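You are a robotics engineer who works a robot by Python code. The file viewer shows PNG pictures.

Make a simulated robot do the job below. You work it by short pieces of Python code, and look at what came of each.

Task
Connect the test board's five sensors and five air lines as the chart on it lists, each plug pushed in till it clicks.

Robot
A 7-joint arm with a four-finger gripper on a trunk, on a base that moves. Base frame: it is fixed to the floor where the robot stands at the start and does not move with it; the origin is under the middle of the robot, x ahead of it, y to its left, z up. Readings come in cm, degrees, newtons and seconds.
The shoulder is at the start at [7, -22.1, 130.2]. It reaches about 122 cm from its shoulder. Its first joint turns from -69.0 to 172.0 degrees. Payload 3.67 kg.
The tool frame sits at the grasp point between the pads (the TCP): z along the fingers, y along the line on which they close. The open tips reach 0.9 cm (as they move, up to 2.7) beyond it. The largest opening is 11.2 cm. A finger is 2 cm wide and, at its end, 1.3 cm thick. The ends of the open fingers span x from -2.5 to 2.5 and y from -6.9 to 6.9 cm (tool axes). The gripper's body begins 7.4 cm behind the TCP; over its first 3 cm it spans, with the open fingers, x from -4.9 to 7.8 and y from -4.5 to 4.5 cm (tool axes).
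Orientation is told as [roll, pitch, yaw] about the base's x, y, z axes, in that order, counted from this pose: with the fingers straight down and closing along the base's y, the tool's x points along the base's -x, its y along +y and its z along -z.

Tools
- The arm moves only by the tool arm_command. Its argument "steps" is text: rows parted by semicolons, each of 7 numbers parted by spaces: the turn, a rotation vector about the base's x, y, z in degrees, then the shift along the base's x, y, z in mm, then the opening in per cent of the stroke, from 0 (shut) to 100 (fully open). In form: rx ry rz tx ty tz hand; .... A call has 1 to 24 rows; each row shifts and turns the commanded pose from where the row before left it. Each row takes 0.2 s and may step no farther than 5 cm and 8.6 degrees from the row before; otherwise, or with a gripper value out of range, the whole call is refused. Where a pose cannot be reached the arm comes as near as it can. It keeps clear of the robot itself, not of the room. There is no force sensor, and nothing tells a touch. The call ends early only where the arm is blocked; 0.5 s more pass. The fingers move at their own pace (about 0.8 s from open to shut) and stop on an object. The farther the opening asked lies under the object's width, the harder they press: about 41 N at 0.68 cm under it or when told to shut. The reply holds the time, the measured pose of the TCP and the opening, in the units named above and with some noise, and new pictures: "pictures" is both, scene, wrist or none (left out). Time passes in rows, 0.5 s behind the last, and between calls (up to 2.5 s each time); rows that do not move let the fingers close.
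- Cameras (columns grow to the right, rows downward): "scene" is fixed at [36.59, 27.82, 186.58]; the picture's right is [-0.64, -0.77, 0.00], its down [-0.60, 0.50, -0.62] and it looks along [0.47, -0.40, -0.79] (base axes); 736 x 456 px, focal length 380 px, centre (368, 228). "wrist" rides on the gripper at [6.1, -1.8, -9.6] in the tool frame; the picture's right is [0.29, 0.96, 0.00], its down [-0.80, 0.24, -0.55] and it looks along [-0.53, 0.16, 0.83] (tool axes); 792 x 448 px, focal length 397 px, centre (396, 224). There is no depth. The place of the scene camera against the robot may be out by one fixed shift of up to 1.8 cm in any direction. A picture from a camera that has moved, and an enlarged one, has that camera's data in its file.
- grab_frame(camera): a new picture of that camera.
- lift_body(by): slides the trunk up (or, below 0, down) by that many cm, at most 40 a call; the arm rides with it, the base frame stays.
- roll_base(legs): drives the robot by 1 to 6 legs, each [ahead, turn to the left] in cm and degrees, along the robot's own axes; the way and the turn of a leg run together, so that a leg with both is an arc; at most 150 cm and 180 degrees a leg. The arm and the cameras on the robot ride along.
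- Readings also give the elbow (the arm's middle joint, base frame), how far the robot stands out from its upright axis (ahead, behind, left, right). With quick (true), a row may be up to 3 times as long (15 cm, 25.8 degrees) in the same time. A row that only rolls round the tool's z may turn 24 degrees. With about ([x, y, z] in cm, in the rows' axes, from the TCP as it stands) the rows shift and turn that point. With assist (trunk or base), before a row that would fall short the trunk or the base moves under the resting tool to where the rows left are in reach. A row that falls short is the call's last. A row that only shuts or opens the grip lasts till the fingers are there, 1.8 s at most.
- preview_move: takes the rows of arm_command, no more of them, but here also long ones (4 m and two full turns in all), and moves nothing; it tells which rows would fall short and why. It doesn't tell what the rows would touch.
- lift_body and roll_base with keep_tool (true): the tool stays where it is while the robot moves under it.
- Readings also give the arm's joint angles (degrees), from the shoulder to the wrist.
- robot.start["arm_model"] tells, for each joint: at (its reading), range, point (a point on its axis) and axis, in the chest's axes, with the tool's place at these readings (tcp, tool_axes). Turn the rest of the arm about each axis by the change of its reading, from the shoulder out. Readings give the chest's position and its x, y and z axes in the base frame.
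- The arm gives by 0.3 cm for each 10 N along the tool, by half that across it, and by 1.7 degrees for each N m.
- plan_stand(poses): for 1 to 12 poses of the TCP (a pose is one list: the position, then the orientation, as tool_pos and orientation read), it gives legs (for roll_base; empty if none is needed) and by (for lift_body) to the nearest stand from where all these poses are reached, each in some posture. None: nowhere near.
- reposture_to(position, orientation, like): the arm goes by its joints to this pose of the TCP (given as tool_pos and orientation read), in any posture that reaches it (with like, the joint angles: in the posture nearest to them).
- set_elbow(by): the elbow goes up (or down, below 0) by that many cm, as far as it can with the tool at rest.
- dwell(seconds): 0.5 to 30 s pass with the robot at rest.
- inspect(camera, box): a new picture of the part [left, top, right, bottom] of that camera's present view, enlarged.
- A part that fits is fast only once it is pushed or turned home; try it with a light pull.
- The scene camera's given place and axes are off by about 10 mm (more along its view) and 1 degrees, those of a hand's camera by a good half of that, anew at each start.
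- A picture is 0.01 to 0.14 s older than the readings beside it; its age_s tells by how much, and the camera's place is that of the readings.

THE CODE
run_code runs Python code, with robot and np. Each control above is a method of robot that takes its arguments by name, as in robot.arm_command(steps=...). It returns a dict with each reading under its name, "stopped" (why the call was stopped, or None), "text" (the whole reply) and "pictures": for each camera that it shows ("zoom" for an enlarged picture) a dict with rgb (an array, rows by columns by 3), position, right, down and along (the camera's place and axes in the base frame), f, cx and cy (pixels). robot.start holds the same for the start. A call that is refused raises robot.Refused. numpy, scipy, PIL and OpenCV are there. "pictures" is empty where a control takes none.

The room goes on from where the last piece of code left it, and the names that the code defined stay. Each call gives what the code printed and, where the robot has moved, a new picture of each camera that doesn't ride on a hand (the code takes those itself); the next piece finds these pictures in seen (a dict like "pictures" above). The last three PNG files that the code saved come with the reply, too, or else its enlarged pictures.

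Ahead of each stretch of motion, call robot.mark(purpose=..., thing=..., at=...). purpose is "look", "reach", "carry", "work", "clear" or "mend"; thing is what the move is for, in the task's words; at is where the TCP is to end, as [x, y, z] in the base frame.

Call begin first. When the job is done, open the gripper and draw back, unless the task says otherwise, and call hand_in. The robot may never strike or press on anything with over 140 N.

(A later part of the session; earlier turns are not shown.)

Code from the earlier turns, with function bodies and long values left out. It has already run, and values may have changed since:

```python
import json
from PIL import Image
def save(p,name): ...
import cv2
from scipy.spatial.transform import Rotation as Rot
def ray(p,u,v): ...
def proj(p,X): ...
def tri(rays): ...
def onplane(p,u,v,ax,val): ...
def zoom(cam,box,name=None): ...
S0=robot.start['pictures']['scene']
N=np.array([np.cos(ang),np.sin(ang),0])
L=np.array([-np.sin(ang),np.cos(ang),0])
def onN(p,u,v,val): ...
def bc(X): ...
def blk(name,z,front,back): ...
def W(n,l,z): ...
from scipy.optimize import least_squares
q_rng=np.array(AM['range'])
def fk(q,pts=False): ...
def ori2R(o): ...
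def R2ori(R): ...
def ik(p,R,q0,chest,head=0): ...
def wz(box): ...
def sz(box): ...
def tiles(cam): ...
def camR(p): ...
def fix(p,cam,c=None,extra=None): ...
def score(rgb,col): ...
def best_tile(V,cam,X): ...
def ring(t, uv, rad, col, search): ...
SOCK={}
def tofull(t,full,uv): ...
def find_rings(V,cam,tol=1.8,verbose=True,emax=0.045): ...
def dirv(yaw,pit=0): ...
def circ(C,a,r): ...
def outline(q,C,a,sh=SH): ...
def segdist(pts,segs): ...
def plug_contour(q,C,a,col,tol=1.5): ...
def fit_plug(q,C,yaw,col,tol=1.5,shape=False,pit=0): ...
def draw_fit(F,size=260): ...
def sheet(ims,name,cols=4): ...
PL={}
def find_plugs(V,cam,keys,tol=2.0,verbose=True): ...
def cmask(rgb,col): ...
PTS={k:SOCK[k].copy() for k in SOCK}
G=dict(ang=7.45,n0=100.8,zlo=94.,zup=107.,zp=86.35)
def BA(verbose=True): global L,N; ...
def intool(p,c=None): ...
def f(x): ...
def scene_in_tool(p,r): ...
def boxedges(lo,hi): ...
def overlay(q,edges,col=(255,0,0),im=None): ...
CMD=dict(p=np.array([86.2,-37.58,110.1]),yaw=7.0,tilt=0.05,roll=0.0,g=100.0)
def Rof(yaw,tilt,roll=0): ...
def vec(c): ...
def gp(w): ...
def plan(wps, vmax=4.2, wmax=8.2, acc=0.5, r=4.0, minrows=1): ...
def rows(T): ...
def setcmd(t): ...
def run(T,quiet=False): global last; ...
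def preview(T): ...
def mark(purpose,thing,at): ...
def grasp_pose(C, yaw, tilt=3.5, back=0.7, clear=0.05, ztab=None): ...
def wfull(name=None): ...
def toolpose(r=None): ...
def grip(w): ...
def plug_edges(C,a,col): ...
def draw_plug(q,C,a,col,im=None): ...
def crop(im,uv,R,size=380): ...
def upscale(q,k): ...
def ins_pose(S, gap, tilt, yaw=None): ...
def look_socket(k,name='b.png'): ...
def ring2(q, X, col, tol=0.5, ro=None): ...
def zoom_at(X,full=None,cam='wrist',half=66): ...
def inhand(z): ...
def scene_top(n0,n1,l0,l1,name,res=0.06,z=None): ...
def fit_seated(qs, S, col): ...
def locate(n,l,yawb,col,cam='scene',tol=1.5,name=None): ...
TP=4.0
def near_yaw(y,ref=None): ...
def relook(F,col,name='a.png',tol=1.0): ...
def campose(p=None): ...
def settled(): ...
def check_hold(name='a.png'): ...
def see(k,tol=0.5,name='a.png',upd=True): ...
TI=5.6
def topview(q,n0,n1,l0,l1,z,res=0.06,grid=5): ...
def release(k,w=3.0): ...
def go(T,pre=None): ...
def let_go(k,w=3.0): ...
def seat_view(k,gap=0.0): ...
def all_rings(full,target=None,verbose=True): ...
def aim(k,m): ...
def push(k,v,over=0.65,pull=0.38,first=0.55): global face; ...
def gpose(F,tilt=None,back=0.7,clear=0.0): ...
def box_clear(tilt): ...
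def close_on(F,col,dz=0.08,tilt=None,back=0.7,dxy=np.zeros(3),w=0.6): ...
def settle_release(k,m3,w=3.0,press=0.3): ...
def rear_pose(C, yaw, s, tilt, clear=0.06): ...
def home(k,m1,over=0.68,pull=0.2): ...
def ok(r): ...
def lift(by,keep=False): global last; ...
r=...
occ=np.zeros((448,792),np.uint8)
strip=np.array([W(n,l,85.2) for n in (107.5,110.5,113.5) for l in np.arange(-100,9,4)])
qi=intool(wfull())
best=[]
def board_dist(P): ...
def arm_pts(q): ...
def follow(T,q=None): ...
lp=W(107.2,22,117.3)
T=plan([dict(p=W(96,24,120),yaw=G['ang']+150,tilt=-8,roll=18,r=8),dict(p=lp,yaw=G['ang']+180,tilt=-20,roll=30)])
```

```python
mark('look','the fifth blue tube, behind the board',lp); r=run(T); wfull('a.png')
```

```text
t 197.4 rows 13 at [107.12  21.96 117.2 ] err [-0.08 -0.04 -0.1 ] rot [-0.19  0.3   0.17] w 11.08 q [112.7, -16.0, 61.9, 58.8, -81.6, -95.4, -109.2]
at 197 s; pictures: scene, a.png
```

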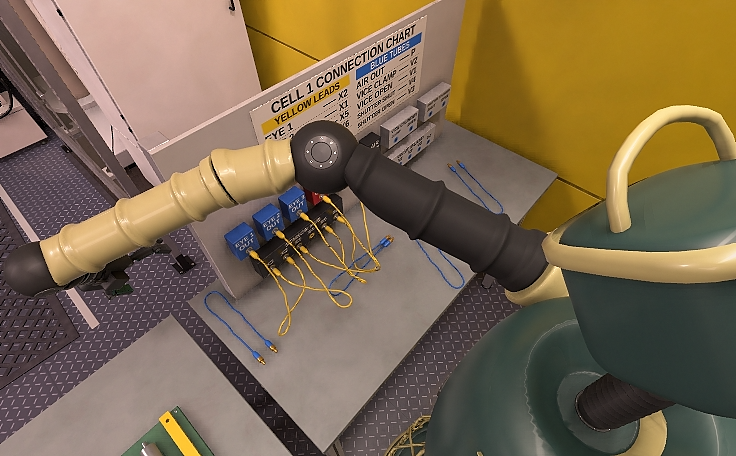

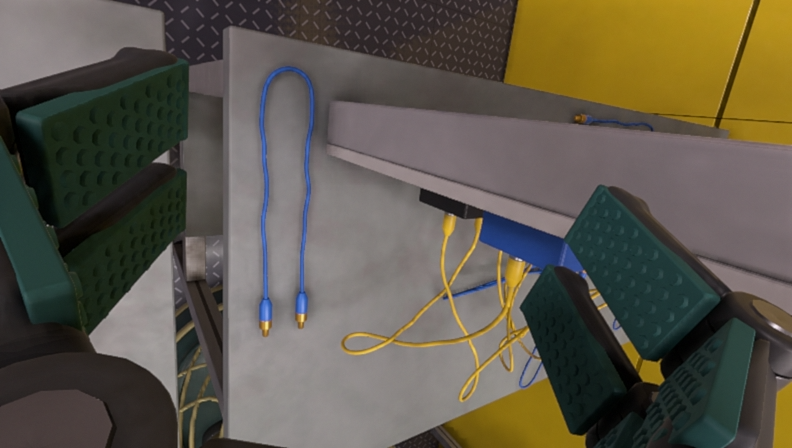

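```python
Lk=dict(r=last); Lk['full'],Lk['tiles']=tiles('wrist'); qf=fix(Lk['full'],'wrist')
zb=wz([560,85,700,165]); save(zb,'a.png'); zc_=wz([300,60,500,200]); save(zc_,'b.png')
for nm,uv in {'board foot back':(330,101),'board foot front':(329,152),'table back-left':(226,27),'table back-right':(730,130),'plug tip':(574,118),'loop':(654,128)}.items(): print(nm,bc(onplane(qf,*uv,2,85.0 if 'p' not in nm[:4] else 85.5)))
Image.fromarray(topview(fix(wz([450,50,750,220]),'wrist'),98,120,-90,0,85.4,0.08)).save('c.png')
```

```text
board foot back [110.4    9.35  85.  ]
board foot front [105.02   9.05  85.  ]
table back-left [115.51  19.72  85.  ]
table back-right [ 115.99 -104.24   85.  ]
plug tip [112.64 -33.89  85.5 ]
loop [113.23 -61.89  85.5 ]
at 197 s; pictures: a.png, b.png, c.png
```

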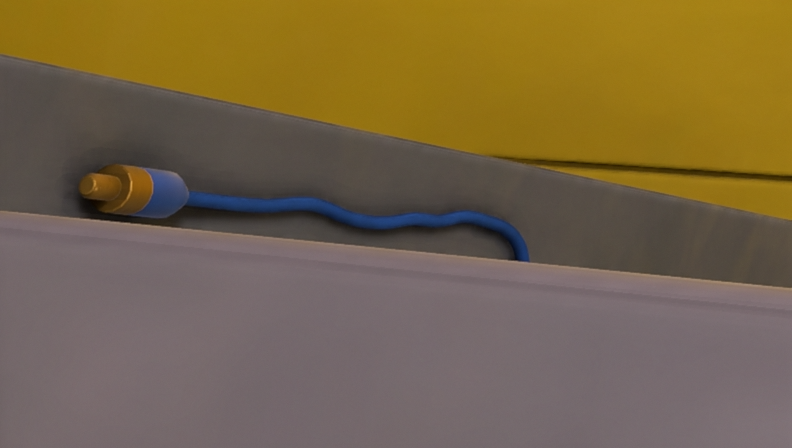

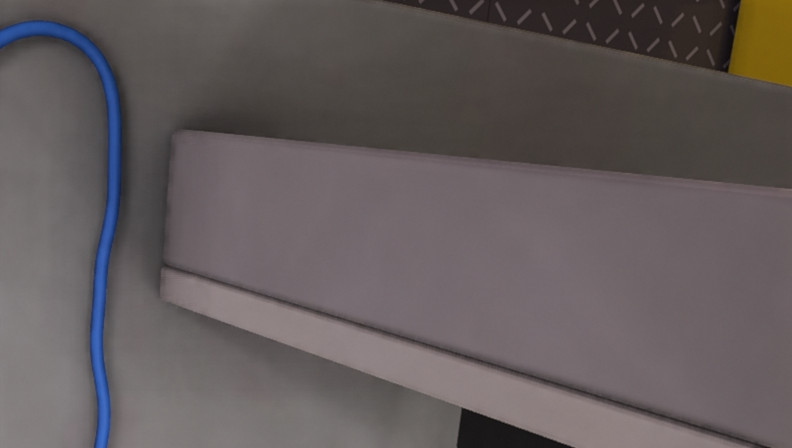

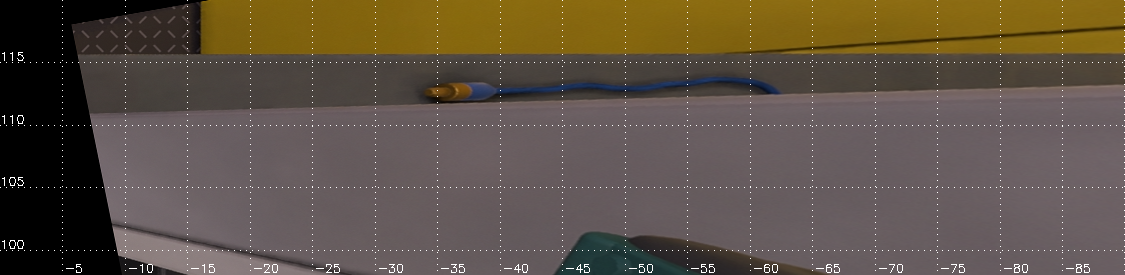

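```python
q=fix(S0,'scene')
for nm,uv in {'post foot':(183,263),'post2 foot':(66,149),'line end':(96,327),'line far':(0,195),'mat corner':(78,335),'cab foot':(125,163),'cab foot2':(150,190)}.items(): print(nm,bc(onplane(q,*uv,2,0)))
save(sz([0,0,260,300]),'a.png'); save(sz([380,180,736,456]),'b.png')
print(last['text'])
for nm,uv in {'wall foot':(507,70),'wall foot2':(516,2),'floor top-left':(175,2)}.items(): print(nm,bc(onplane(qf,*uv,2,0)))
```

```text
post foot [203.24   4.87   0.  ]
post2 foot [360.61   8.66   0.  ]
line end [201.61  56.5    0.  ]
line far [344.72  58.09   0.  ]
mat corner [204.17  64.62   0.  ]
cab foot [312.15 -13.61   0.  ]
cab foot2 [273.05 -12.04   0.  ]
clock: 197.4
tool_pos: [103.11, 36.4, 117.2]
orientation: [30.2, 19.7, -171.9]
grip_width: 11.08
joint angles: [112.7, -16.0, 61.9, 58.8, -81.6, -95.4, -109.2]
elbow: [76.84, 3.2, 145.66]
joints allow a turn about the tool's z of: [280.0, -60.0]
trunk travel left (down, up): [-73.0, 11.0]
robot x, y, heading: [23.97, 1.54, 6.9]
stands out: [87.8, 28.0, 42.4, 30.5]
chest position: [24.05, 1.43, 128.11]
chest axes: [[0.9926, 0.1212, -0.0001], [-0.1212, 0.9926, 0.0002], [0.0001, -0.0002, 1.0]]
wall foot [ 133.17 -109.57   -0.  ]
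wall foot2 [ 158.95 -107.69    0.  ]
floor top-left [130.43  14.85   0.  ]
at 197 s; pictures: a.png, b.png
```

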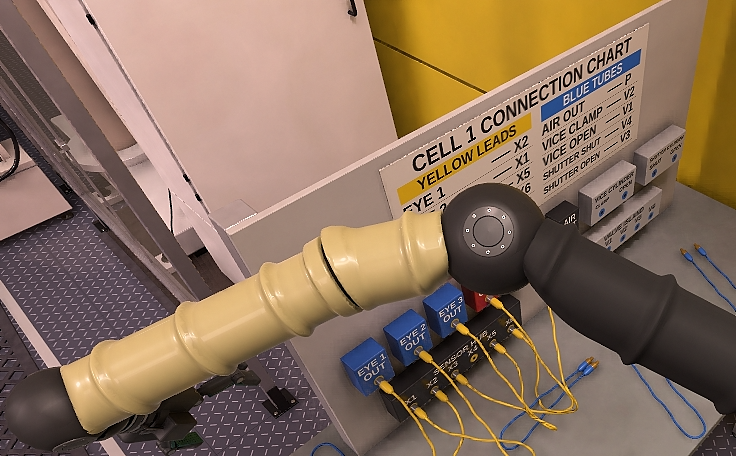

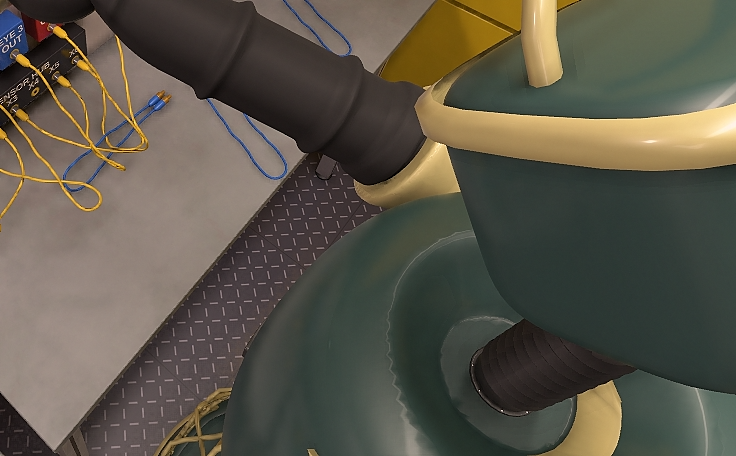

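```python
lp=W(116,21,117.3)
T=plan([dict(p=lp,tilt=-24,roll=40)],vmax=3); r=preview(T)
for q_,el,d1,d2 in follow(T)[-1:]: print(q_.round(0),bc(el).round(0),round(d1,1),round(d2,1))
if ok(r):
    mark('look','the fifth blue tube, behind the board',lp); r=run(T); Lk2=dict(r=last); Lk2['full'],Lk2['tiles']=tiles('wrist'); save(Lk2['full'],'a.png')
import os; print([f for f in sorted(os.listdir('.')) if 'zoom' not in f][-40:])
```

```text
5 every row is in reach
[  96.  -23.   81.   32. -119. -108. -125.] [ 77.  -1. 133.] 13.5 14.5
t 198.9 rows 5 at [115.98  20.93 117.1 ] err [-0.02 -0.07 -0.2 ] rot [0.09 0.5  0.28] w 11.08 q [93.6, -23.4, 89.5, 30.2, -129.1, -110.2, -127.4] 
['.link', '.mark', '.new', '.shown', 'a.png', 'b.png', 'c.png', 'now.json', 'pics', 'printed.txt', 'w0.png']
at 199 s; pictures: scene, a.png
```

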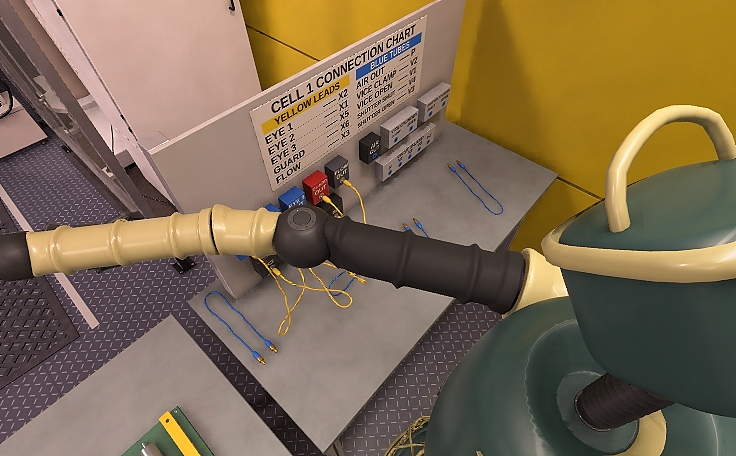

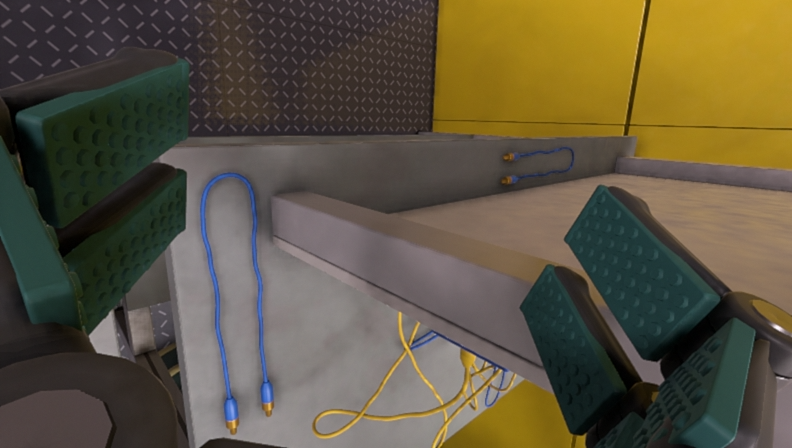

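```python
q2=fix(Lk2['full'],'wrist'); z5=wz([480,120,612,200]); save(z5,'a.png')
im=topview(fix(wz([380,100,680,270]),'wrist'),100,120,-100,0,85.4,0.08); Image.fromarray(im).save('b.png')
for nm,uv in {'post back-left':(272,195),'post back-right':(308,190),'board back foot':(400,212),'board back foot2':(600,174),'far post':(616,157),'table back':(400,139)}.items(): print(nm,bc(onplane(q2,*uv,2,85.0)))
B5a=locate(112.7,-36.3,90,'b',cam='wrist',tol=2); B5b=locate(108.5,-36.3,90,'b',cam='wrist',tol=2)
print(sorted(os.listdir('pics'))[-60:])
```

```text
post back-left [110.45   9.04  85.  ]
post back-right [110.58   4.64  85.  ]
board back foot [106.02 -10.04  85.  ]
board back foot2 [106.6  -81.28  85.  ]
far post [110.61 -90.66  85.  ]
table back [116.18  -9.6   85.  ]
wrist C [112.77 -36.71] dir 91.3 R 0.624 err 0.018
wrist C [108.56 -36.81] dir 92.4 R 0.631 err 0.016
['711_zoom.json', '711_zoom.png', '712_zoom.json', '712_zoom.png', '713_zoom.json', '713_zoom.png', '714_zoom.json', '714_zoom.png', '715_zoom.json', '715_zoom.png', '716_zoom.json', '716_zoom.png', '719_wrist.json', '719_wrist.png', '720_zoom.json', '720_zoom.png', '721_zoom.json', '721_zoom.png', '722_zoom.json', '722_zoom.png', '723_zoom.json', '723_zoom.png', '724_zoom.json', '724_zoom.png', '725_zoom.json', '725_zoom.png', '726_zoom.json', '726_zoom.png', '727_zoom.json', '727_zoom.png', '728_zoom.json', '728_zoom.png', '729_zoom.json', '729_zoom.png', '730_zoom.json', '730_zoom.png', '731_zoom.json', '731_zoom.png', '732_zoom.json', '732_zoom.png', '733_zoom.json', '733_zoom.png', '734_zoom.json', '734_zoom.png', '735_zoom.json', '735_zoom.png', '736_scene.json', '736_scene.png', '737_zoom.json', '737_zoom.png', '738_zoom.json', '738_zoom.png', '739_wrist.json', '739_wrist.png', '740_zoom.json', '740_zoom.png',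 '741_wrist.json', '741_wrist.png', '742_zoom.json', '742_zoom.png']
at 199 s; pictures: a.png, b.png
```

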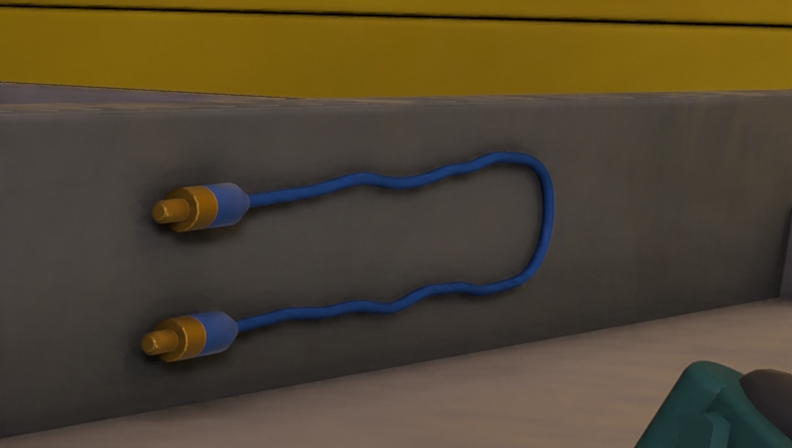

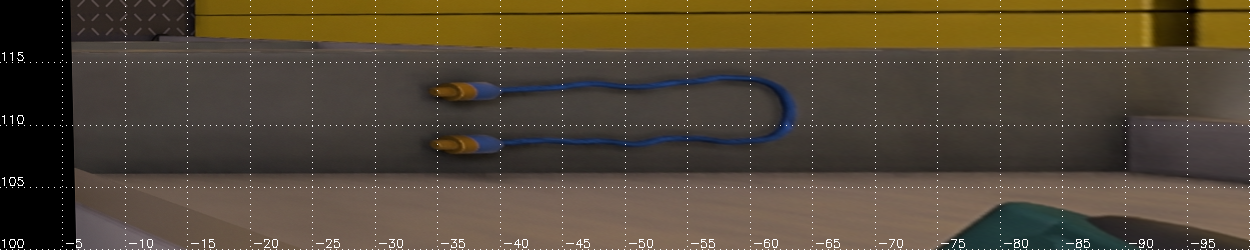

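```python
import glob
def loadpic(f):
    j=json.load(open(f)); p={k:(np.array(v) if isinstance(v,list) else v) for k,v in j.items()}; p['rgb']=np.array(Image.open(f[:-5]+'.png').convert('RGB')); return p
ws=sorted(glob.glob('pics/*_wrist.json')); print(json.load(open(ws[-1])))
idx=[(f,bc(np.array(json.load(open(f))['position'])).round(0).tolist()) for f in ws[-22:]]; print(idx)
```

```text
{'position': [113.96, 44.53, 125.14], 'right': [0.1252, -0.7246, 0.6778], 'down': [-0.9763, 0.0316, 0.214], 'along': [-0.1764, -0.6885, -0.7034], 'f': 397.3, 'cx': 396.0, 'cy': 224.0, 'age_s': 0.035}
[('pics/620_wrist.json', [84.0, 2.0, 97.0]), ('pics/624_wrist.json', [88.0, -9.0, 118.0]), ('pics/632_wrist.json', [88.0, -9.0, 118.0]), ('pics/635_wrist.json', [89.0, -9.0, 118.0]), ('pics/638_wrist.json', [90.0, -9.0, 118.0]), ('pics/641_wrist.json', [90.0, -9.0, 118.0]), ('pics/653_wrist.json', [67.0, -26.0, 100.0]), ('pics/655_wrist.json', [67.0, -26.0, 100.0]), ('pics/658_wrist.json', [67.0, -26.0, 97.0]), ('pics/659_wrist.json', [67.0, -26.0, 97.0]), ('pics/663_wrist.json', [89.0, -1.0, 118.0]), ('pics/671_wrist.json', [89.0, -0.0, 118.0]), ('pics/674_wrist.json', [90.0, -1.0, 118.0]), ('pics/677_wrist.json', [90.0, -1.0, 118.0]), ('pics/680_wrist.json', [90.0, -0.0, 118.0]), ('pics/687_wrist.json', [89.0, 9.0, 130.0]), ('pics/689_wrist.json', [89.0, 9.0, 130.0]), ('pics/693_wrist.json', [110.0, 28.0, 126.0]), ('pics/695_wrist.json', [110.0, 28.0, 126.0]), ('pics/719_wrist.json', [119.0, 29.0, 125.0]), ('pics/739_wrist.json', [119.0, 29.0, 125.0]), ('pics/741_wrist.json', [119.0, 29.0, 125.0])]
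at 199 s; pictures: none, as the robot has not moved
```

```python
def ringE(c,r,z): 
    P=np.array([[c[0]+r*np.cos(t),c[1]+r*np.sin(t),z] for t in np.linspace(0,2*np.pi,121)]); return P
def draw_rings(p,cam,specs,k=1.5):
    q=upscale(fix(p,cam),k); im=q['rgb'].copy()
    for r_,z_,col in specs:
        P=ringE((24,1.4),r_,z_); fr=(P-q['position'])@q['along']>5
        im=overlay(q,[(P[i],P[i+1]) for i in range(120) if fr[i] and fr[i+1]],col,im)
    return im
sp=[(29,0,(255,255,255)),(29,25,(255,0,0)),(29,50,(0,255,0)),(29,75,(0,128,255))]
Image.fromarray(draw_rings(loadpic('pics/689_wrist.json'),'wrist',sp,2)[:600,900:]).save('a.png')
Image.fromarray(draw_rings(loadpic('pics/655_wrist.json'),'wrist',sp,1.5)[:600,:700]).save('b.png')
Image.fromarray(draw_rings(loadpic('pics/693_wrist.json'),'wrist',sp,2)[400:,200:1100]).save('c.png')
```

```text
at 199 s; pictures: a.png, b.png, c.png
```

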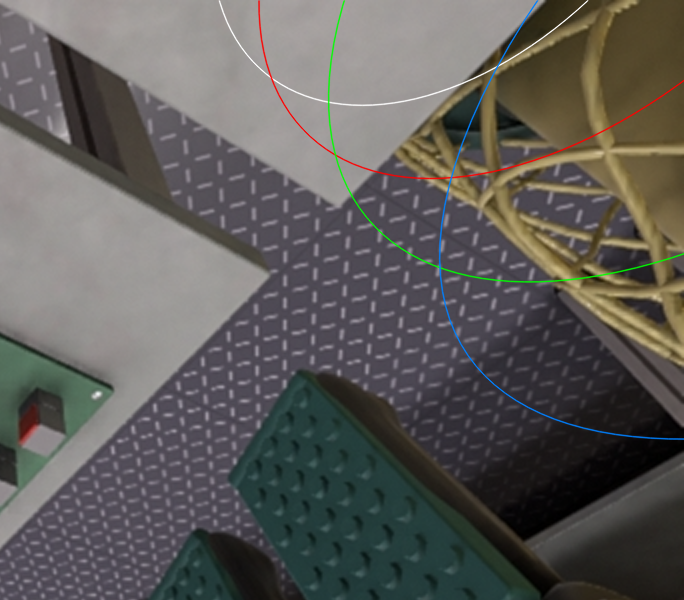

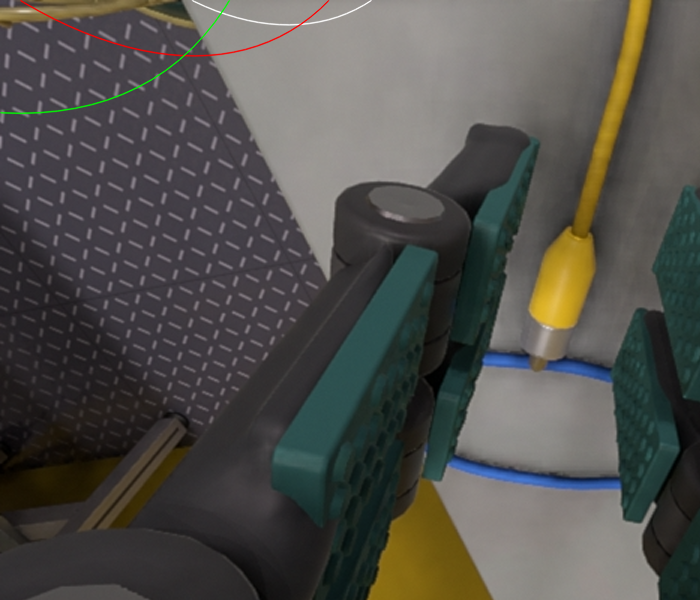

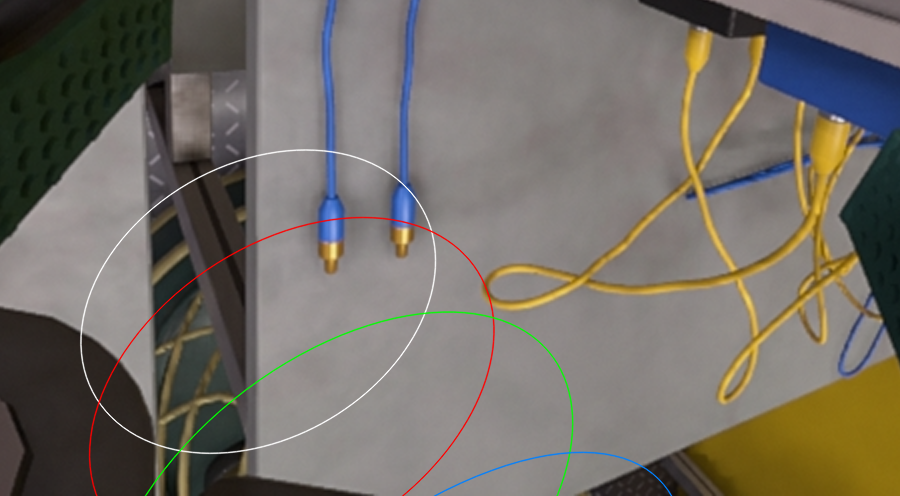

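```python
def tangent(p,cam,u,v):
    o,d=ray(fix(p,cam),u,v); c=np.array([24.0,1.4]); t=((c-o[:2])@d[:2])/(d[:2]@d[:2]); P=o+d*t; return round(float(np.linalg.norm(P[:2]-c)),1),round(float(P[2]),1),bc(P)[:2].round(0)
p689=loadpic('pics/689_wrist.json'); p655=loadpic('pics/655_wrist.json')
for u,v in [(397,153),(440,185),(500,238),(555,285),(620,325),(680,363)]: print(tangent(p689,'wrist',(u+900)/2,v/2))
for u,v in [(5,21),(60,19),(120,17),(160,20),(200,25)]: print(tangent(p655,'wrist',u/1.5,v/1.5))
Image.fromarray(cv2.resize(p689['rgb'][0:240,600:792],None,fx=3,fy=3,interpolation=cv2.INTER_CUBIC)).save('a.png')
zs=sz([370,290,640,456]); save(zs,'b.png')
for u,v in [(432,415),(445,370),(470,335),(510,312),(385,452),(400,432),(420,416)]: print('scene',tangent(S0,'scene',u,v))
```

```text
(23.4, 41.8, array([28., 21.]))
(22.5, 50.3, array([28., 20.]))
(22.0, 61.4, array([27., 20.]))
(21.4, 69.6, array([27., 19.]))
(20.3, 76.2, array([27., 18.]))
(19.4, 81.5, array([26., 17.]))
(22.5, 50.4, array([ 23., -24.]))
(23.0, 45.7, array([ 23., -25.]))
(23.6, 39.5, array([ 23., -25.]))
(24.5, 35.1, array([ 24., -26.]))
(25.7, 30.5, array([ 24., -28.]))
scene (19.7, 102.9, array([43.,  1.]))
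scene (21.0, 131.5, array([45.,  2.]))
scene (20.1, 143.1, array([44.,  1.]))
scene (17.7, 148.7, array([42., -1.]))
scene (26.2, 93.5, array([47., 11.]))
scene (24.2, 99.6, array([47.,  7.]))
scene (21.6, 105.0, array([45.,  3.]))
at 199 s; pictures: a.png, b.png
```

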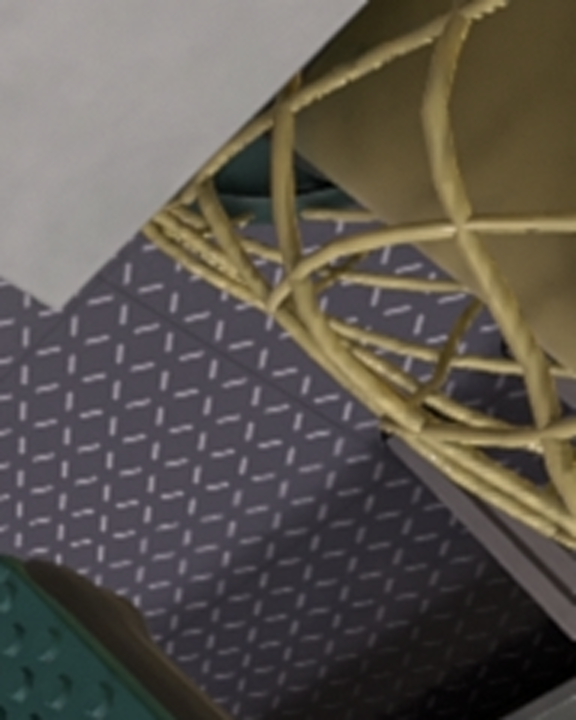

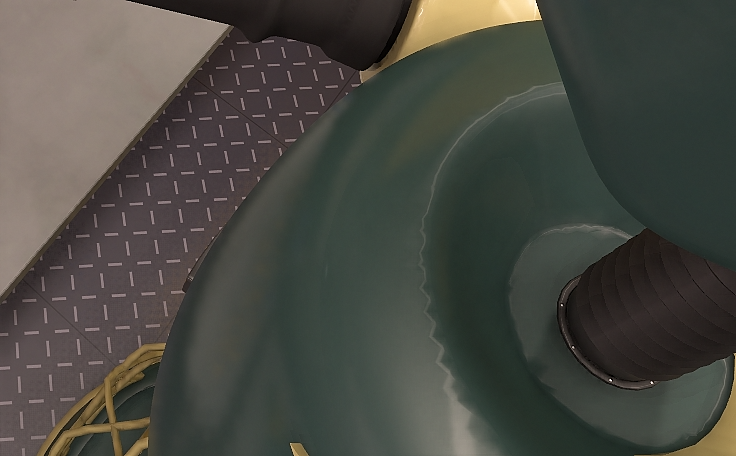

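```python
F1=locate(86.4,15.5,181,'b'); F1['yaw']=near_yaw(F1['yaw'])
g=gpose(F1); mark('reach','left blue tube plug',g)
T=plan([dict(p=W(100,20,107),tilt=-8,roll=15,g=gp(4),r=8),dict(p=g+[0,0,3],yaw=F1['yaw'],tilt=TP,roll=0,g=gp(3.0))]); r=preview(T)
print([(round(a,1),round(b,1)) for _,_,a,b in follow(T)])
if ok(r): r=run(T); F=relook(F1,'b'); e=settled()
```

```text
scene C [86.31 15.61] dir 181.0 R 0.669 err 0.007
11 every row is in reach
[(np.float64(12.7), np.float64(13.9)), (np.float64(11.5), np.float64(12.3)), (np.float64(11.1), np.float64(11.1)), (np.float64(11.4), np.float64(10.8)), (np.float64(11.9), np.float64(10.7)), (np.float64(12.5), np.float64(11.3)), (np.float64(13.0), np.float64(12.2)), (np.float64(13.5), np.float64(13.2)), (np.float64(14.0), np.float64(14.5)), (np.float64(14.4), np.float64(14.7)), (np.float64(14.6), np.float64(14.7))]
t 201.8 rows 11 at [89.67 15.72 90.78] err [0.02 0.05 0.07] rot [-0.1  -0.2   0.23] w 2.98 q [82.9, 10.3, 81.3, 93.2, -93.7, -81.2, -98.7] 
wrist C [86.36 15.57] moved [ 0.06 -0.03] dir 181.3 R 0.682 err 0.005
settled err [ 0.06 -0.   -0.03] rot [-0.1  -0.11  0.36]
at 202 s; pictures: scene, a.png
```

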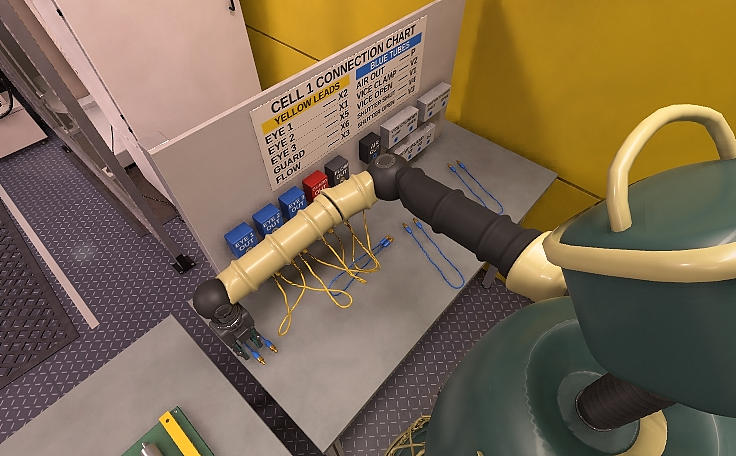

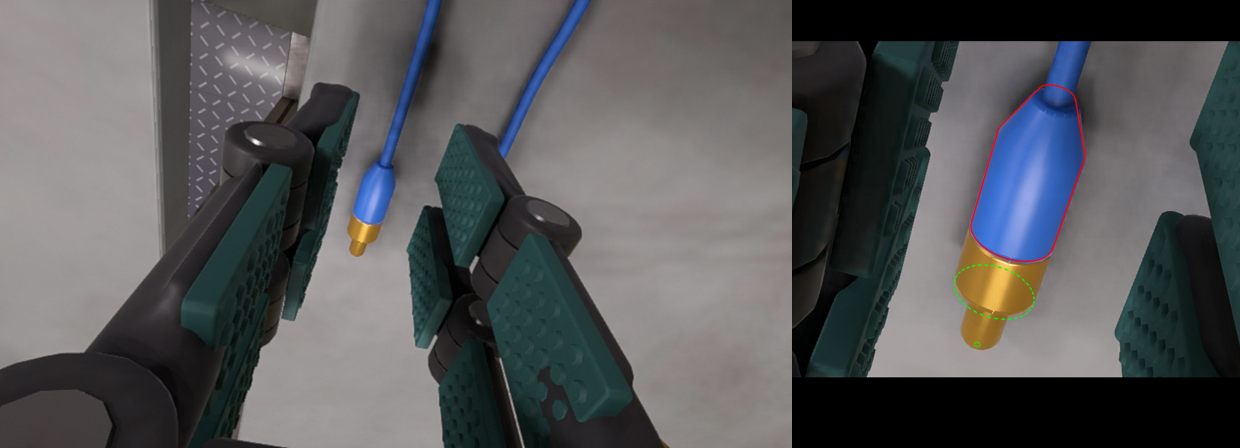

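```python
close_on(F,'b',dz=0.03); check_hold('a.png'); print(box_clear(4.8)); assert 1.25<last['grip_width']<1.5
pre=ins_pose(SOCK['V2'],0.6,TI); mark('carry','blue tube to V2',pre)
T=plan([dict(p=W(85,16.5,108),yaw=CMD['yaw']-25,r=10),dict(p=W(72,10,143.5),yaw=G['ang']+65)],vmax=4.0,acc=0.22); r=preview(T)
for q_,el,d1,d2 in follow(T)[::4]: print(q_.round(0),bc(el).round(0),round(d1,1),round(d2,1))
if ok(r): r=run(T)
```

```text
t 203.5 rows 4 at [89.68 15.63 87.89] err [-0.03 -0.03  0.15] rot [ 0.01 -0.4   0.01] w 1.41 q [81.0, 10.0, 80.0, 92.1, -95.8, -79.5, -99.1] 
in-hand z measured 2.4 if tips on table 2.42
in hand [-3.39  0.    2.42] shift 0.2
0.5087553780612492
21 every row is in reach
[ 81.  10.  80.  92. -95. -80. -99.] [ 82. -31. 120.] 14.4 14.8
[ 87.  12.  85.  99. -90. -84. -82.] [ 82. -32. 125.] 16.6 17.0
[ 96.  14.  92. 106. -81. -89. -51.] [ 82. -34. 134.] 20.6 20.9
[106.  16.  97. 110. -71. -91. -16.] [ 79. -36. 142.] 25.2 25.8
[118.  19. 100. 110. -60. -93.  16.] [ 75. -38. 152.] 31.6 30.6
[123.  20. 100. 109. -55. -95.  29.] [ 72. -39. 157.] 35.9 32.6
t 208.1 rows 21 at [ 71.83  10.18 143.31] err [-0.17  0.18 -0.19] rot [ 0.08  0.18 -0.04] w 1.41 q [122.4, 19.1, 101.4, 108.9, -55.3, -95.5, 29.8]
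at 208 s; pictures: scene, a.png
```

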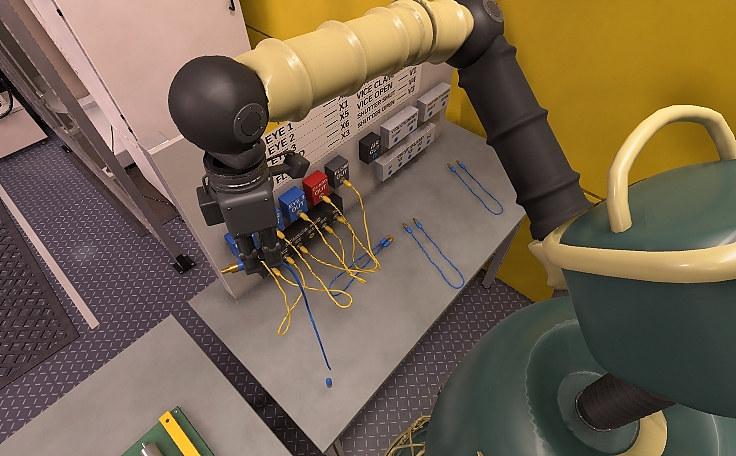

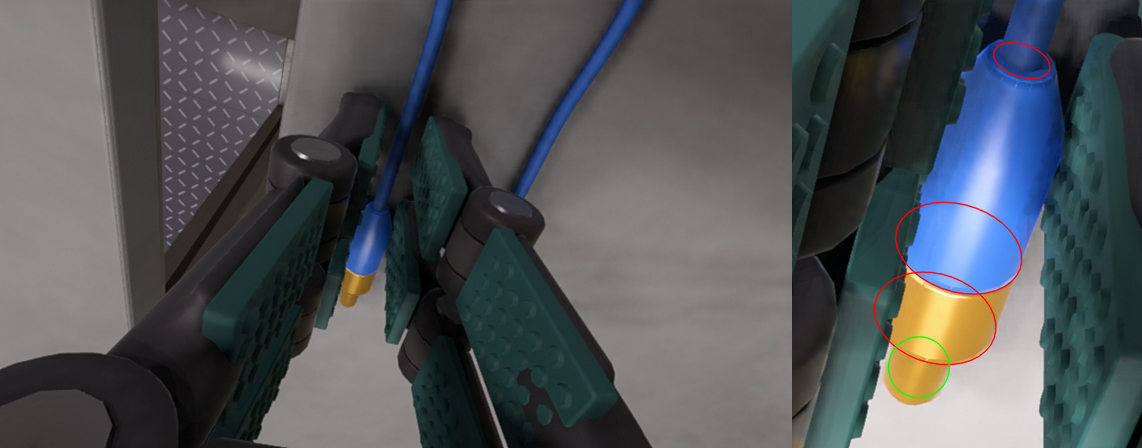

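```python
T=plan([dict(p=W(71,-22,144.5),yaw=G['ang']+25,r=15),dict(p=W(71.5,-57,143),yaw=G['ang'])],vmax=4.3,acc=0.145); r=preview(T)
for q_,el,d1,d2 in follow(T)[::5]: print(q_.round(0),bc(el).round(0),round(d1,1),round(d2,1))
if ok(r): r=run(T)
```

```text
23 would fall short: row 20, 21, 22 (row 20: joint 1, 6 at its end (1 is at the shoulder); short by 1.2 cm and 1.0 degrees; another posture of the arm reaches the last pose; with assist the robot looks for a place from which the rows are in reach)
[123.  20. 101. 109. -55. -96.  30.] [ 72. -39. 156.] 35.3 32.6
[124.  32. 100. 116. -53. -98.  39.] [ 68. -49. 155.] 39.2 32.9
[ 128.   55.   98.  122.  -52. -106.   47.] [ 56. -65. 149.] 42.7 33.4
[ 139.   74.   84.  119.  -59. -115.   40.] [ 42. -73. 141.] 42.3 33.3
[ 170.   79.   47.  111.  -66. -115.   31.] [ 34. -75. 140.] 40.8 31.9
at 211 s; pictures: scene
```

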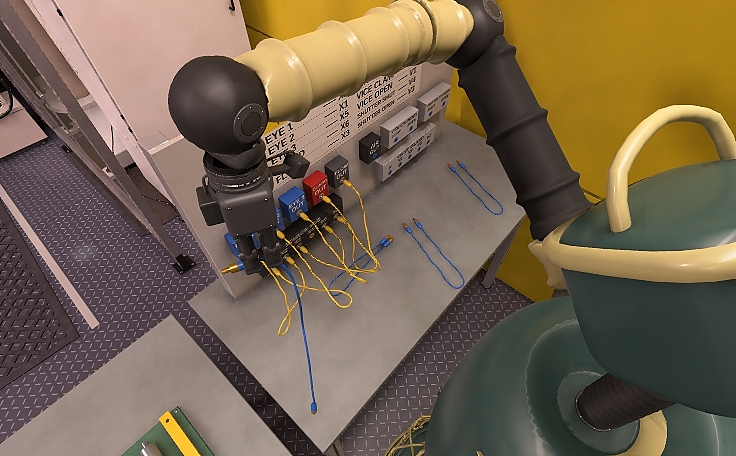

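```python
T=plan([dict(p=W(73,-22,145),yaw=G['ang']+25,tilt=14,r=15),dict(p=W(75,-57,143.5),yaw=G['ang'],tilt=22)],vmax=4.3,acc=0.145); r=preview(T)
for q_,el,d1,d2 in follow(T)[::5]: print(q_.round(0),bc(el).round(0),round(d1,1),round(d2,1))
if ok(r): r=run(T)
```

```text
23 every row is in reach
[122.  20. 101. 109. -55. -96.  30.] [ 72. -39. 156.] 35.3 32.6
[124.  33. 101. 117. -55. -96.  38.] [ 67. -50. 154.] 39.2 32.2
[ 127.   57.  100.  124.  -59. -101.   45.] [ 54. -66. 147.] 43.7 31.6
[ 127.   77.   99.  121.  -69. -108.   38.] [ 42. -74. 138.] 44.2 30.4
[ 127.   85.   98.  115.  -78. -110.   30.] [ 36. -76. 133.] 44.0 29.6
t 220.0 rows 23 at [ 74.91 -57.11 143.22] err [-0.09 -0.11 -0.28] rot [-0.    0.    0.34] w 1.41 q [129.3, 86.3, 95.2, 114.4, -79.0, -109.8, 29.1]
at 220 s; pictures: scene
```

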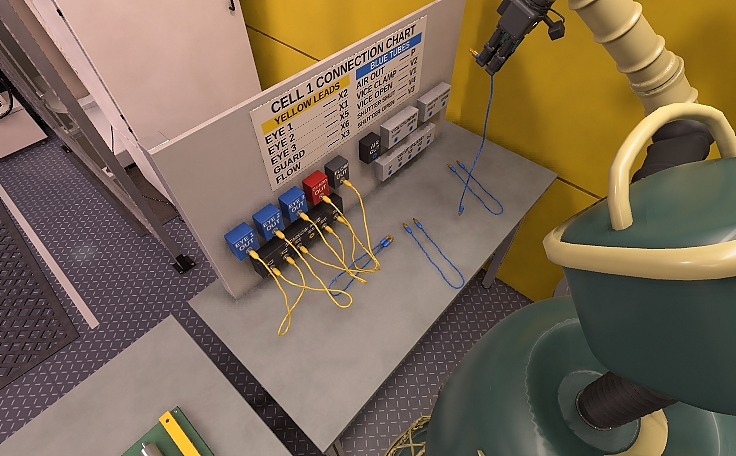

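```python
pre=ins_pose(SOCK['V2'],0.6,TI)+[0,0,0.12]+N*0.1; mark('carry','blue tube plug to V2',pre)
T=plan([dict(p=W(71,-58,130),tilt=16,r=8),dict(p=W(81,-65,104),tilt=TI,r=10),dict(p=pre-N*4,r=3),dict(p=pre)],vmax=4.0,acc=0.25); r=preview(T)
for q_,el,d1,d2 in follow(T)[::5]+follow(T)[-1:]: print(q_.round(0),bc(el).round(0),round(d1,1),round(d2,1))
if ok(r):
    r=run(T); m=see('V2'); v=aim('V2',m); wfull('b.png'); scene_top(56,106,-104,-30,'c.png',res=0.08)
```

```text
19 every row is in reach
[ 129.   87.   95.  115.  -79. -110.   29.] [ 35. -76. 133.] 43.8 29.7
[ 122.   97.   88.  123.  -83. -103.   26.] [ 28. -76. 127.] 38.6 32.0
[112.  95.  74. 115. -92. -88.  20.] [ 29. -76. 127.] 28.9 25.8
[101.  80.  66.  97. -91. -71.  15.] [ 42. -75. 129.] 16.4 14.2
[100.  75.  66.  90. -89. -70.  14.] [ 46. -74. 130.] 12.1 10.0
t 227.0 rows 19 at [ 94.41 -66.62  95.59] err [-0.13 -0.03  0.03] rot [ 0.2  -0.1   0.36] w 1.41 q [100.0, 75.6, 66.1, 90.8, -88.9, -70.2, 13.6] 
V2 tip->hole [0.68, 0.06, -0.05] r 0.951 frac 0.49 slip 0.02 gap if in 1.8 side 0.05 ring off [0.06 0.1 ] lag [-0.17 -0.06 -0.  ]
['V2 r0.953 f0.54', 'V4 r0.953 f1.00']
aim [ 0.68  0.07 -0.05] d [-0.01 -0.02 -0.04 -0.01  0.03 -0.01] cal [ 0.34  0.18  0.63  0.94 -0.07 -0.26] {'ang': 7.89, 'n0': 100.91, 'zlo': 93.44, 'zup': 106.44, 'zp': 85.7}
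at 227 s; pictures: scene, a.png, b.png, c.png
```

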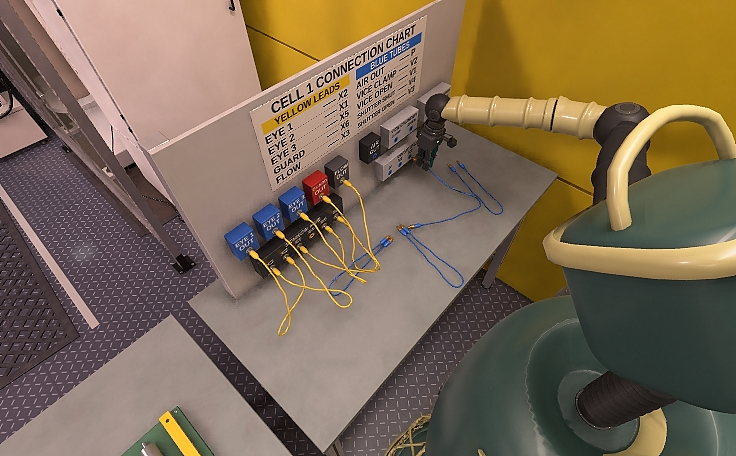

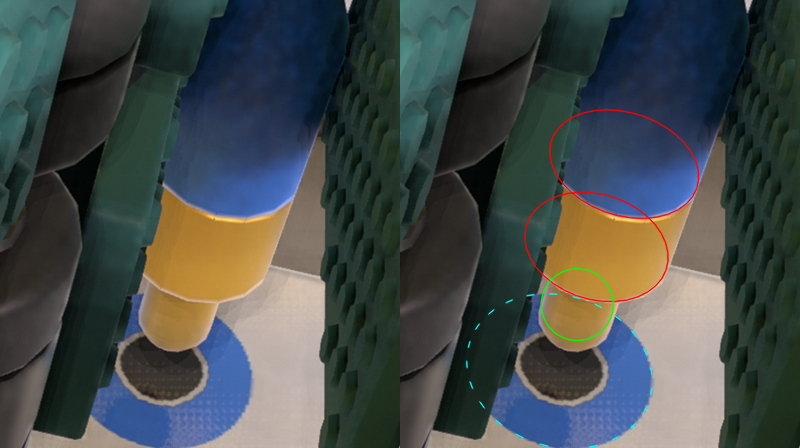

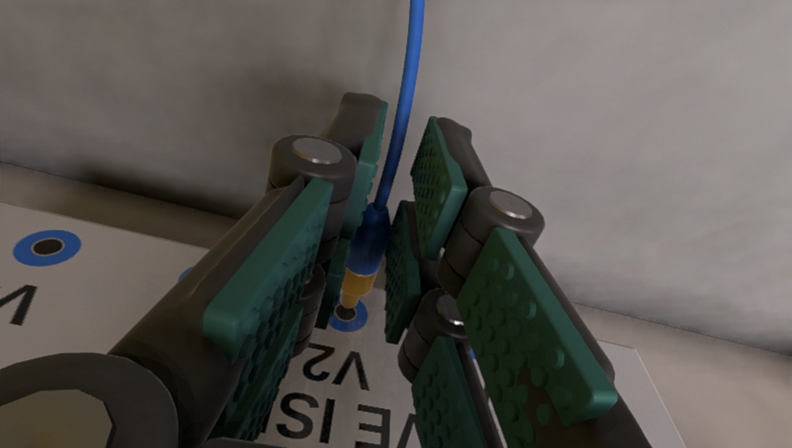

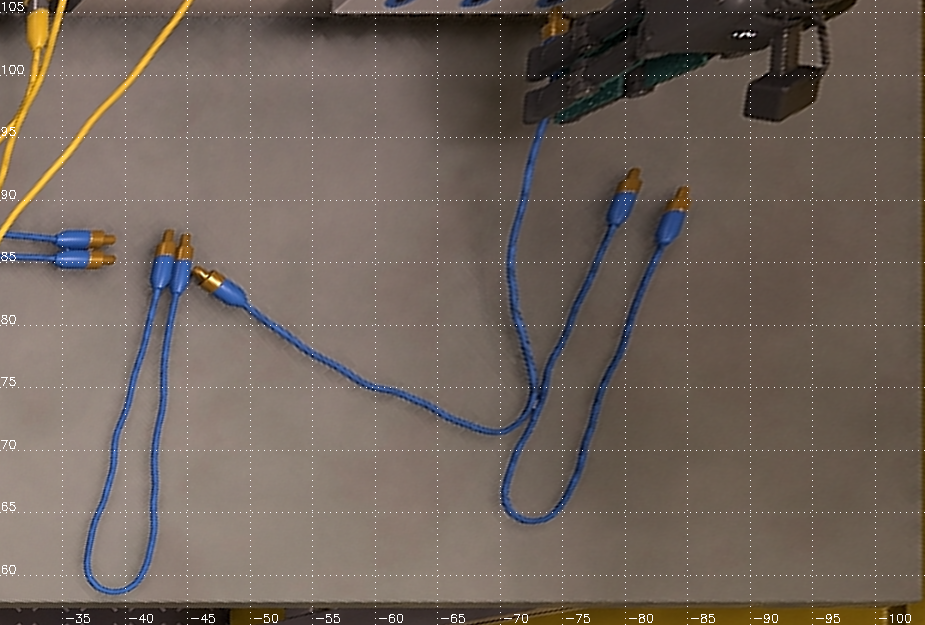

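```python
m=push('V2',(v+m['v'])/2,over=0.7,pull=0.2,first=0.6)
```

```text
t 228.3 rows 4 at [ 95.58 -66.69  95.35] err [-0.2  -0.11 -0.16] rot [-0.    0.1   0.24] w 1.41 q [99.8, 74.1, 65.8, 88.9, -88.2, -69.8, 13.1] 
V2 tip->hole [-0.54, 0.01, 0.12] r 0.947 frac 0.42 slip 0.02 gap if in 0.8 side 0.02 ring off [-0.06 -0.04] lag [-0.19 -0.12 -0.26]
t 229.6 rows 5 at [ 96.45 -66.68  95.45] err [-0.63 -0.09 -0.06] rot [0.2  0.7  0.46] w 1.41 q [96.2, 72.8, 69.5, 86.9, -88.2, -70.9, 12.3] 
V2 tip->hole [-1.26, 0.02, 0.1] r 0.962 frac 0.43 slip -0.08 gap if in 0.08 side 0.04 ring off [-0.08 -0.2 ] lag [-0.77 -0.16 -0.22]
t 230.3 rows 3 at [ 96.4  -66.66  95.4 ] err [ 0.19 -0.07 -0.11] rot [0.1  0.   0.15] w 1.41 q [96.5, 73.5, 69.4, 87.8, -88.8, -70.3, 13.0] 
V2 tip->hole [-1.29, 0.0, 0.14] r 0.949 frac 0.43 slip -0.08 gap if in 0.09 side 0.03 ring off [0.02 0.1 ] lag [ 0.19 -0.03 -0.12]
HOLDS 0.006
at 230 s; pictures: scene, a.png
```

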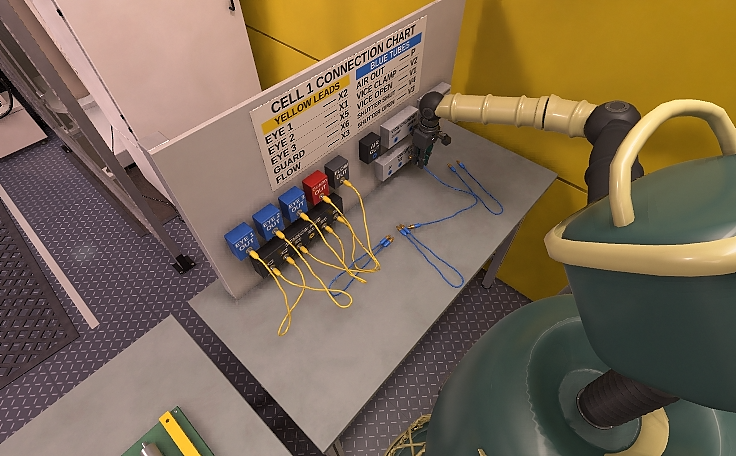

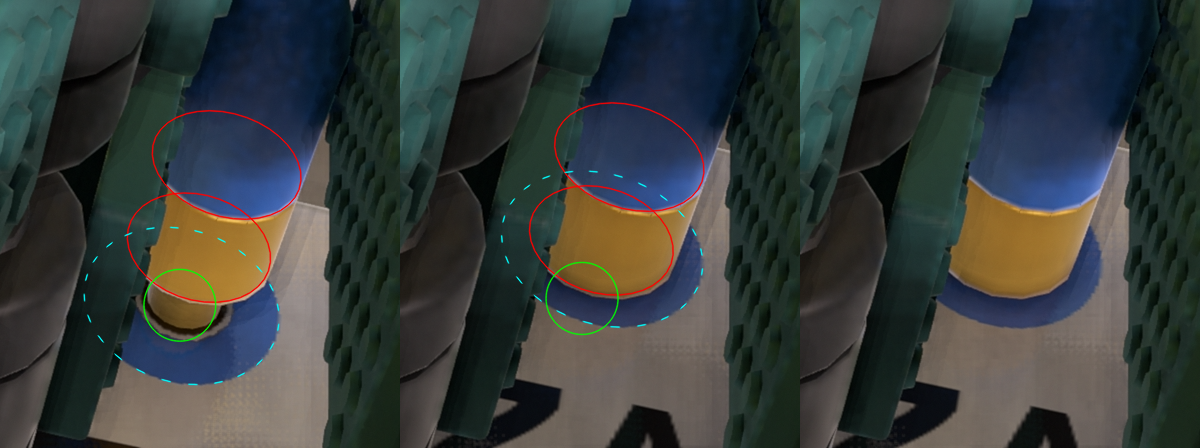

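```python
F1=dict(C=PTS['B4a']+dirv(PL['B4a']['yaw'])*0.9,yaw=PL['B4a']['yaw']); print(bc(F1['C']),F1['yaw']-G['ang'])
try: F1=locate(*bc(F1['C'])[:2],F1['yaw']-G['ang'],'b',tol=1.0)
except Exception as ex: print(ex)
let_go('V2')
g=gpose(F1); mark('reach','right blue tube plug',g)
T=plan([dict(p=CMD['p']+[0,0,4]-N*3,r=2.5),dict(p=g+[0,0,8]+L*2+N*1.0,yaw=F1['yaw'],tilt=TP,r=4),dict(p=g+[0,0,3])]); r=preview(T)
if ok(r): r=run(T); F=relook(F1,'b'); e=settled(); print(bc(np.array(last['elbow'])))
```

```text
[ 90.18 -79.75  85.69] -21.142004007827698
scene C [ 90.16 -79.72] dir -20.5 R 0.659 err 0.012
t 231.0 rows 1 at [ 96.26 -66.45  95.49] err [ 0.04  0.13 -0.02] rot [ 0.2  -0.1   0.16] w 2.97 q [96.6, 73.6, 69.4, 88.0, -88.8, -70.3, 13.1] 
7 every row is in reach
t 233.6 rows 7 at [ 86.88 -78.42  91.11] err [-0.15  0.12  0.38] rot [-0.22 -0.02  0.21] w 2.97 q [99.1, 83.4, 64.5, 89.5, -92.1, -69.9, 26.1] 
wrist C [ 90.14 -79.84] moved [-0.02 -0.12] dir -20.6 R 0.68 err 0.012
settled err [-0.04  0.06  0.1 ] rot [-0.14 -0.15  0.35]
[ 39.17 -75.49 127.91]
at 234 s; pictures: scene, a.png
```

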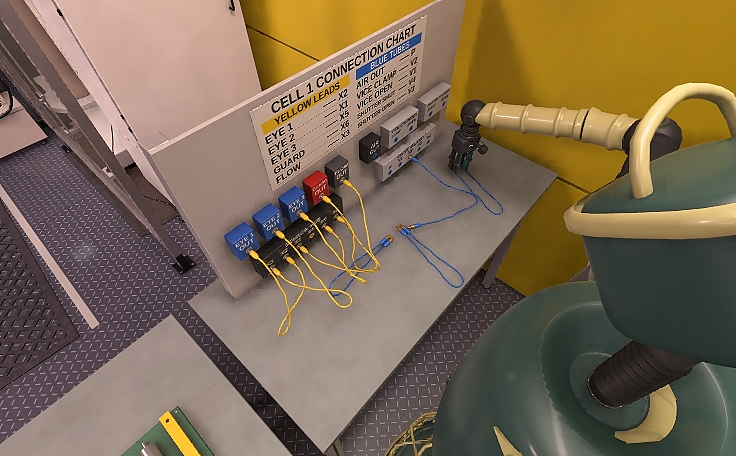

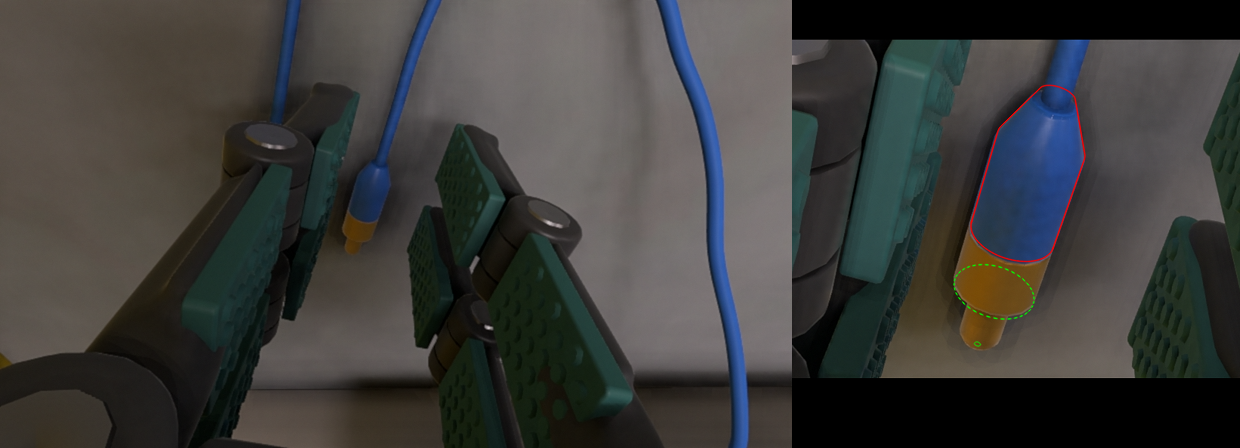

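```python
print(last['chest position'])
close_on(F,'b',dz=0.0,dxy=N*0.08-L*0.08); check_hold('c.png'); print(box_clear(4.8)); assert 1.25<last['grip_width']<1.5
pre=ins_pose(SOCK['V1'],0.6,TI)+[0,0,0.05]+N*0.1; mark('carry','blue tube plug to V1',pre)
T=plan([dict(p=CMD['p']+[0,0,11]+L*2,r=6),dict(p=pre-N*5+[0,0,4.5],yaw=G['ang'],tilt=TI,r=3),dict(p=pre-N*2.5,r=1.5),dict(p=pre)],vmax=3.6,acc=0.45); r=preview(T)
if ok(r): r=run(T); m=see('V1'); v=aim('V1',m); wfull('b.png')
```

```text
[24.45, -1.27, 128.28]
t 235.8 rows 4 at [ 87.09 -78.55  87.9 ] err [0.01 0.19 0.17] rot [ 0.02 -0.22  0.41] w 1.42 q [96.6, 81.8, 62.3, 85.6, -89.5, -65.0, 23.2] 
in-hand z measured 2.48 if tips on table 2.42
in hand [-3.34  0.    2.45] shift 0.16
0.46597812567584257
11 every row is in reach
t 238.5 rows 11 at [ 94.49 -61.33  95.23] err [-0.05 -0.33 -0.32] rot [ 0.3  -0.2  -0.16] w 1.42 q [100.2, 73.9, 65.8, 96.0, -90.9, -70.0, 21.3] 
V1 tip->hole [0.56, 0.31, 0.23] r 0.958 frac 0.43 slip 0.0 gap if in 2.02 side 0.35 ring off [-0.08 -0.03] lag [-0.1  -0.41 -0.32]
['V1 r0.958 f0.54', 'V3 r0.955 f1.00']
aim [0.43 0.27 0.33] d [ 0.13  0.05 -0.03 -0.09 -0.03  0.55] cal [ 0.32  0.18  0.66  0.97 -0.09 -0.24] {'ang': 7.81, 'n0': 100.95, 'zlo': 93.42, 'zup': 106.41, 'zp': 85.68}
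at 239 s; pictures: scene, c.png, a.png, b.png
```

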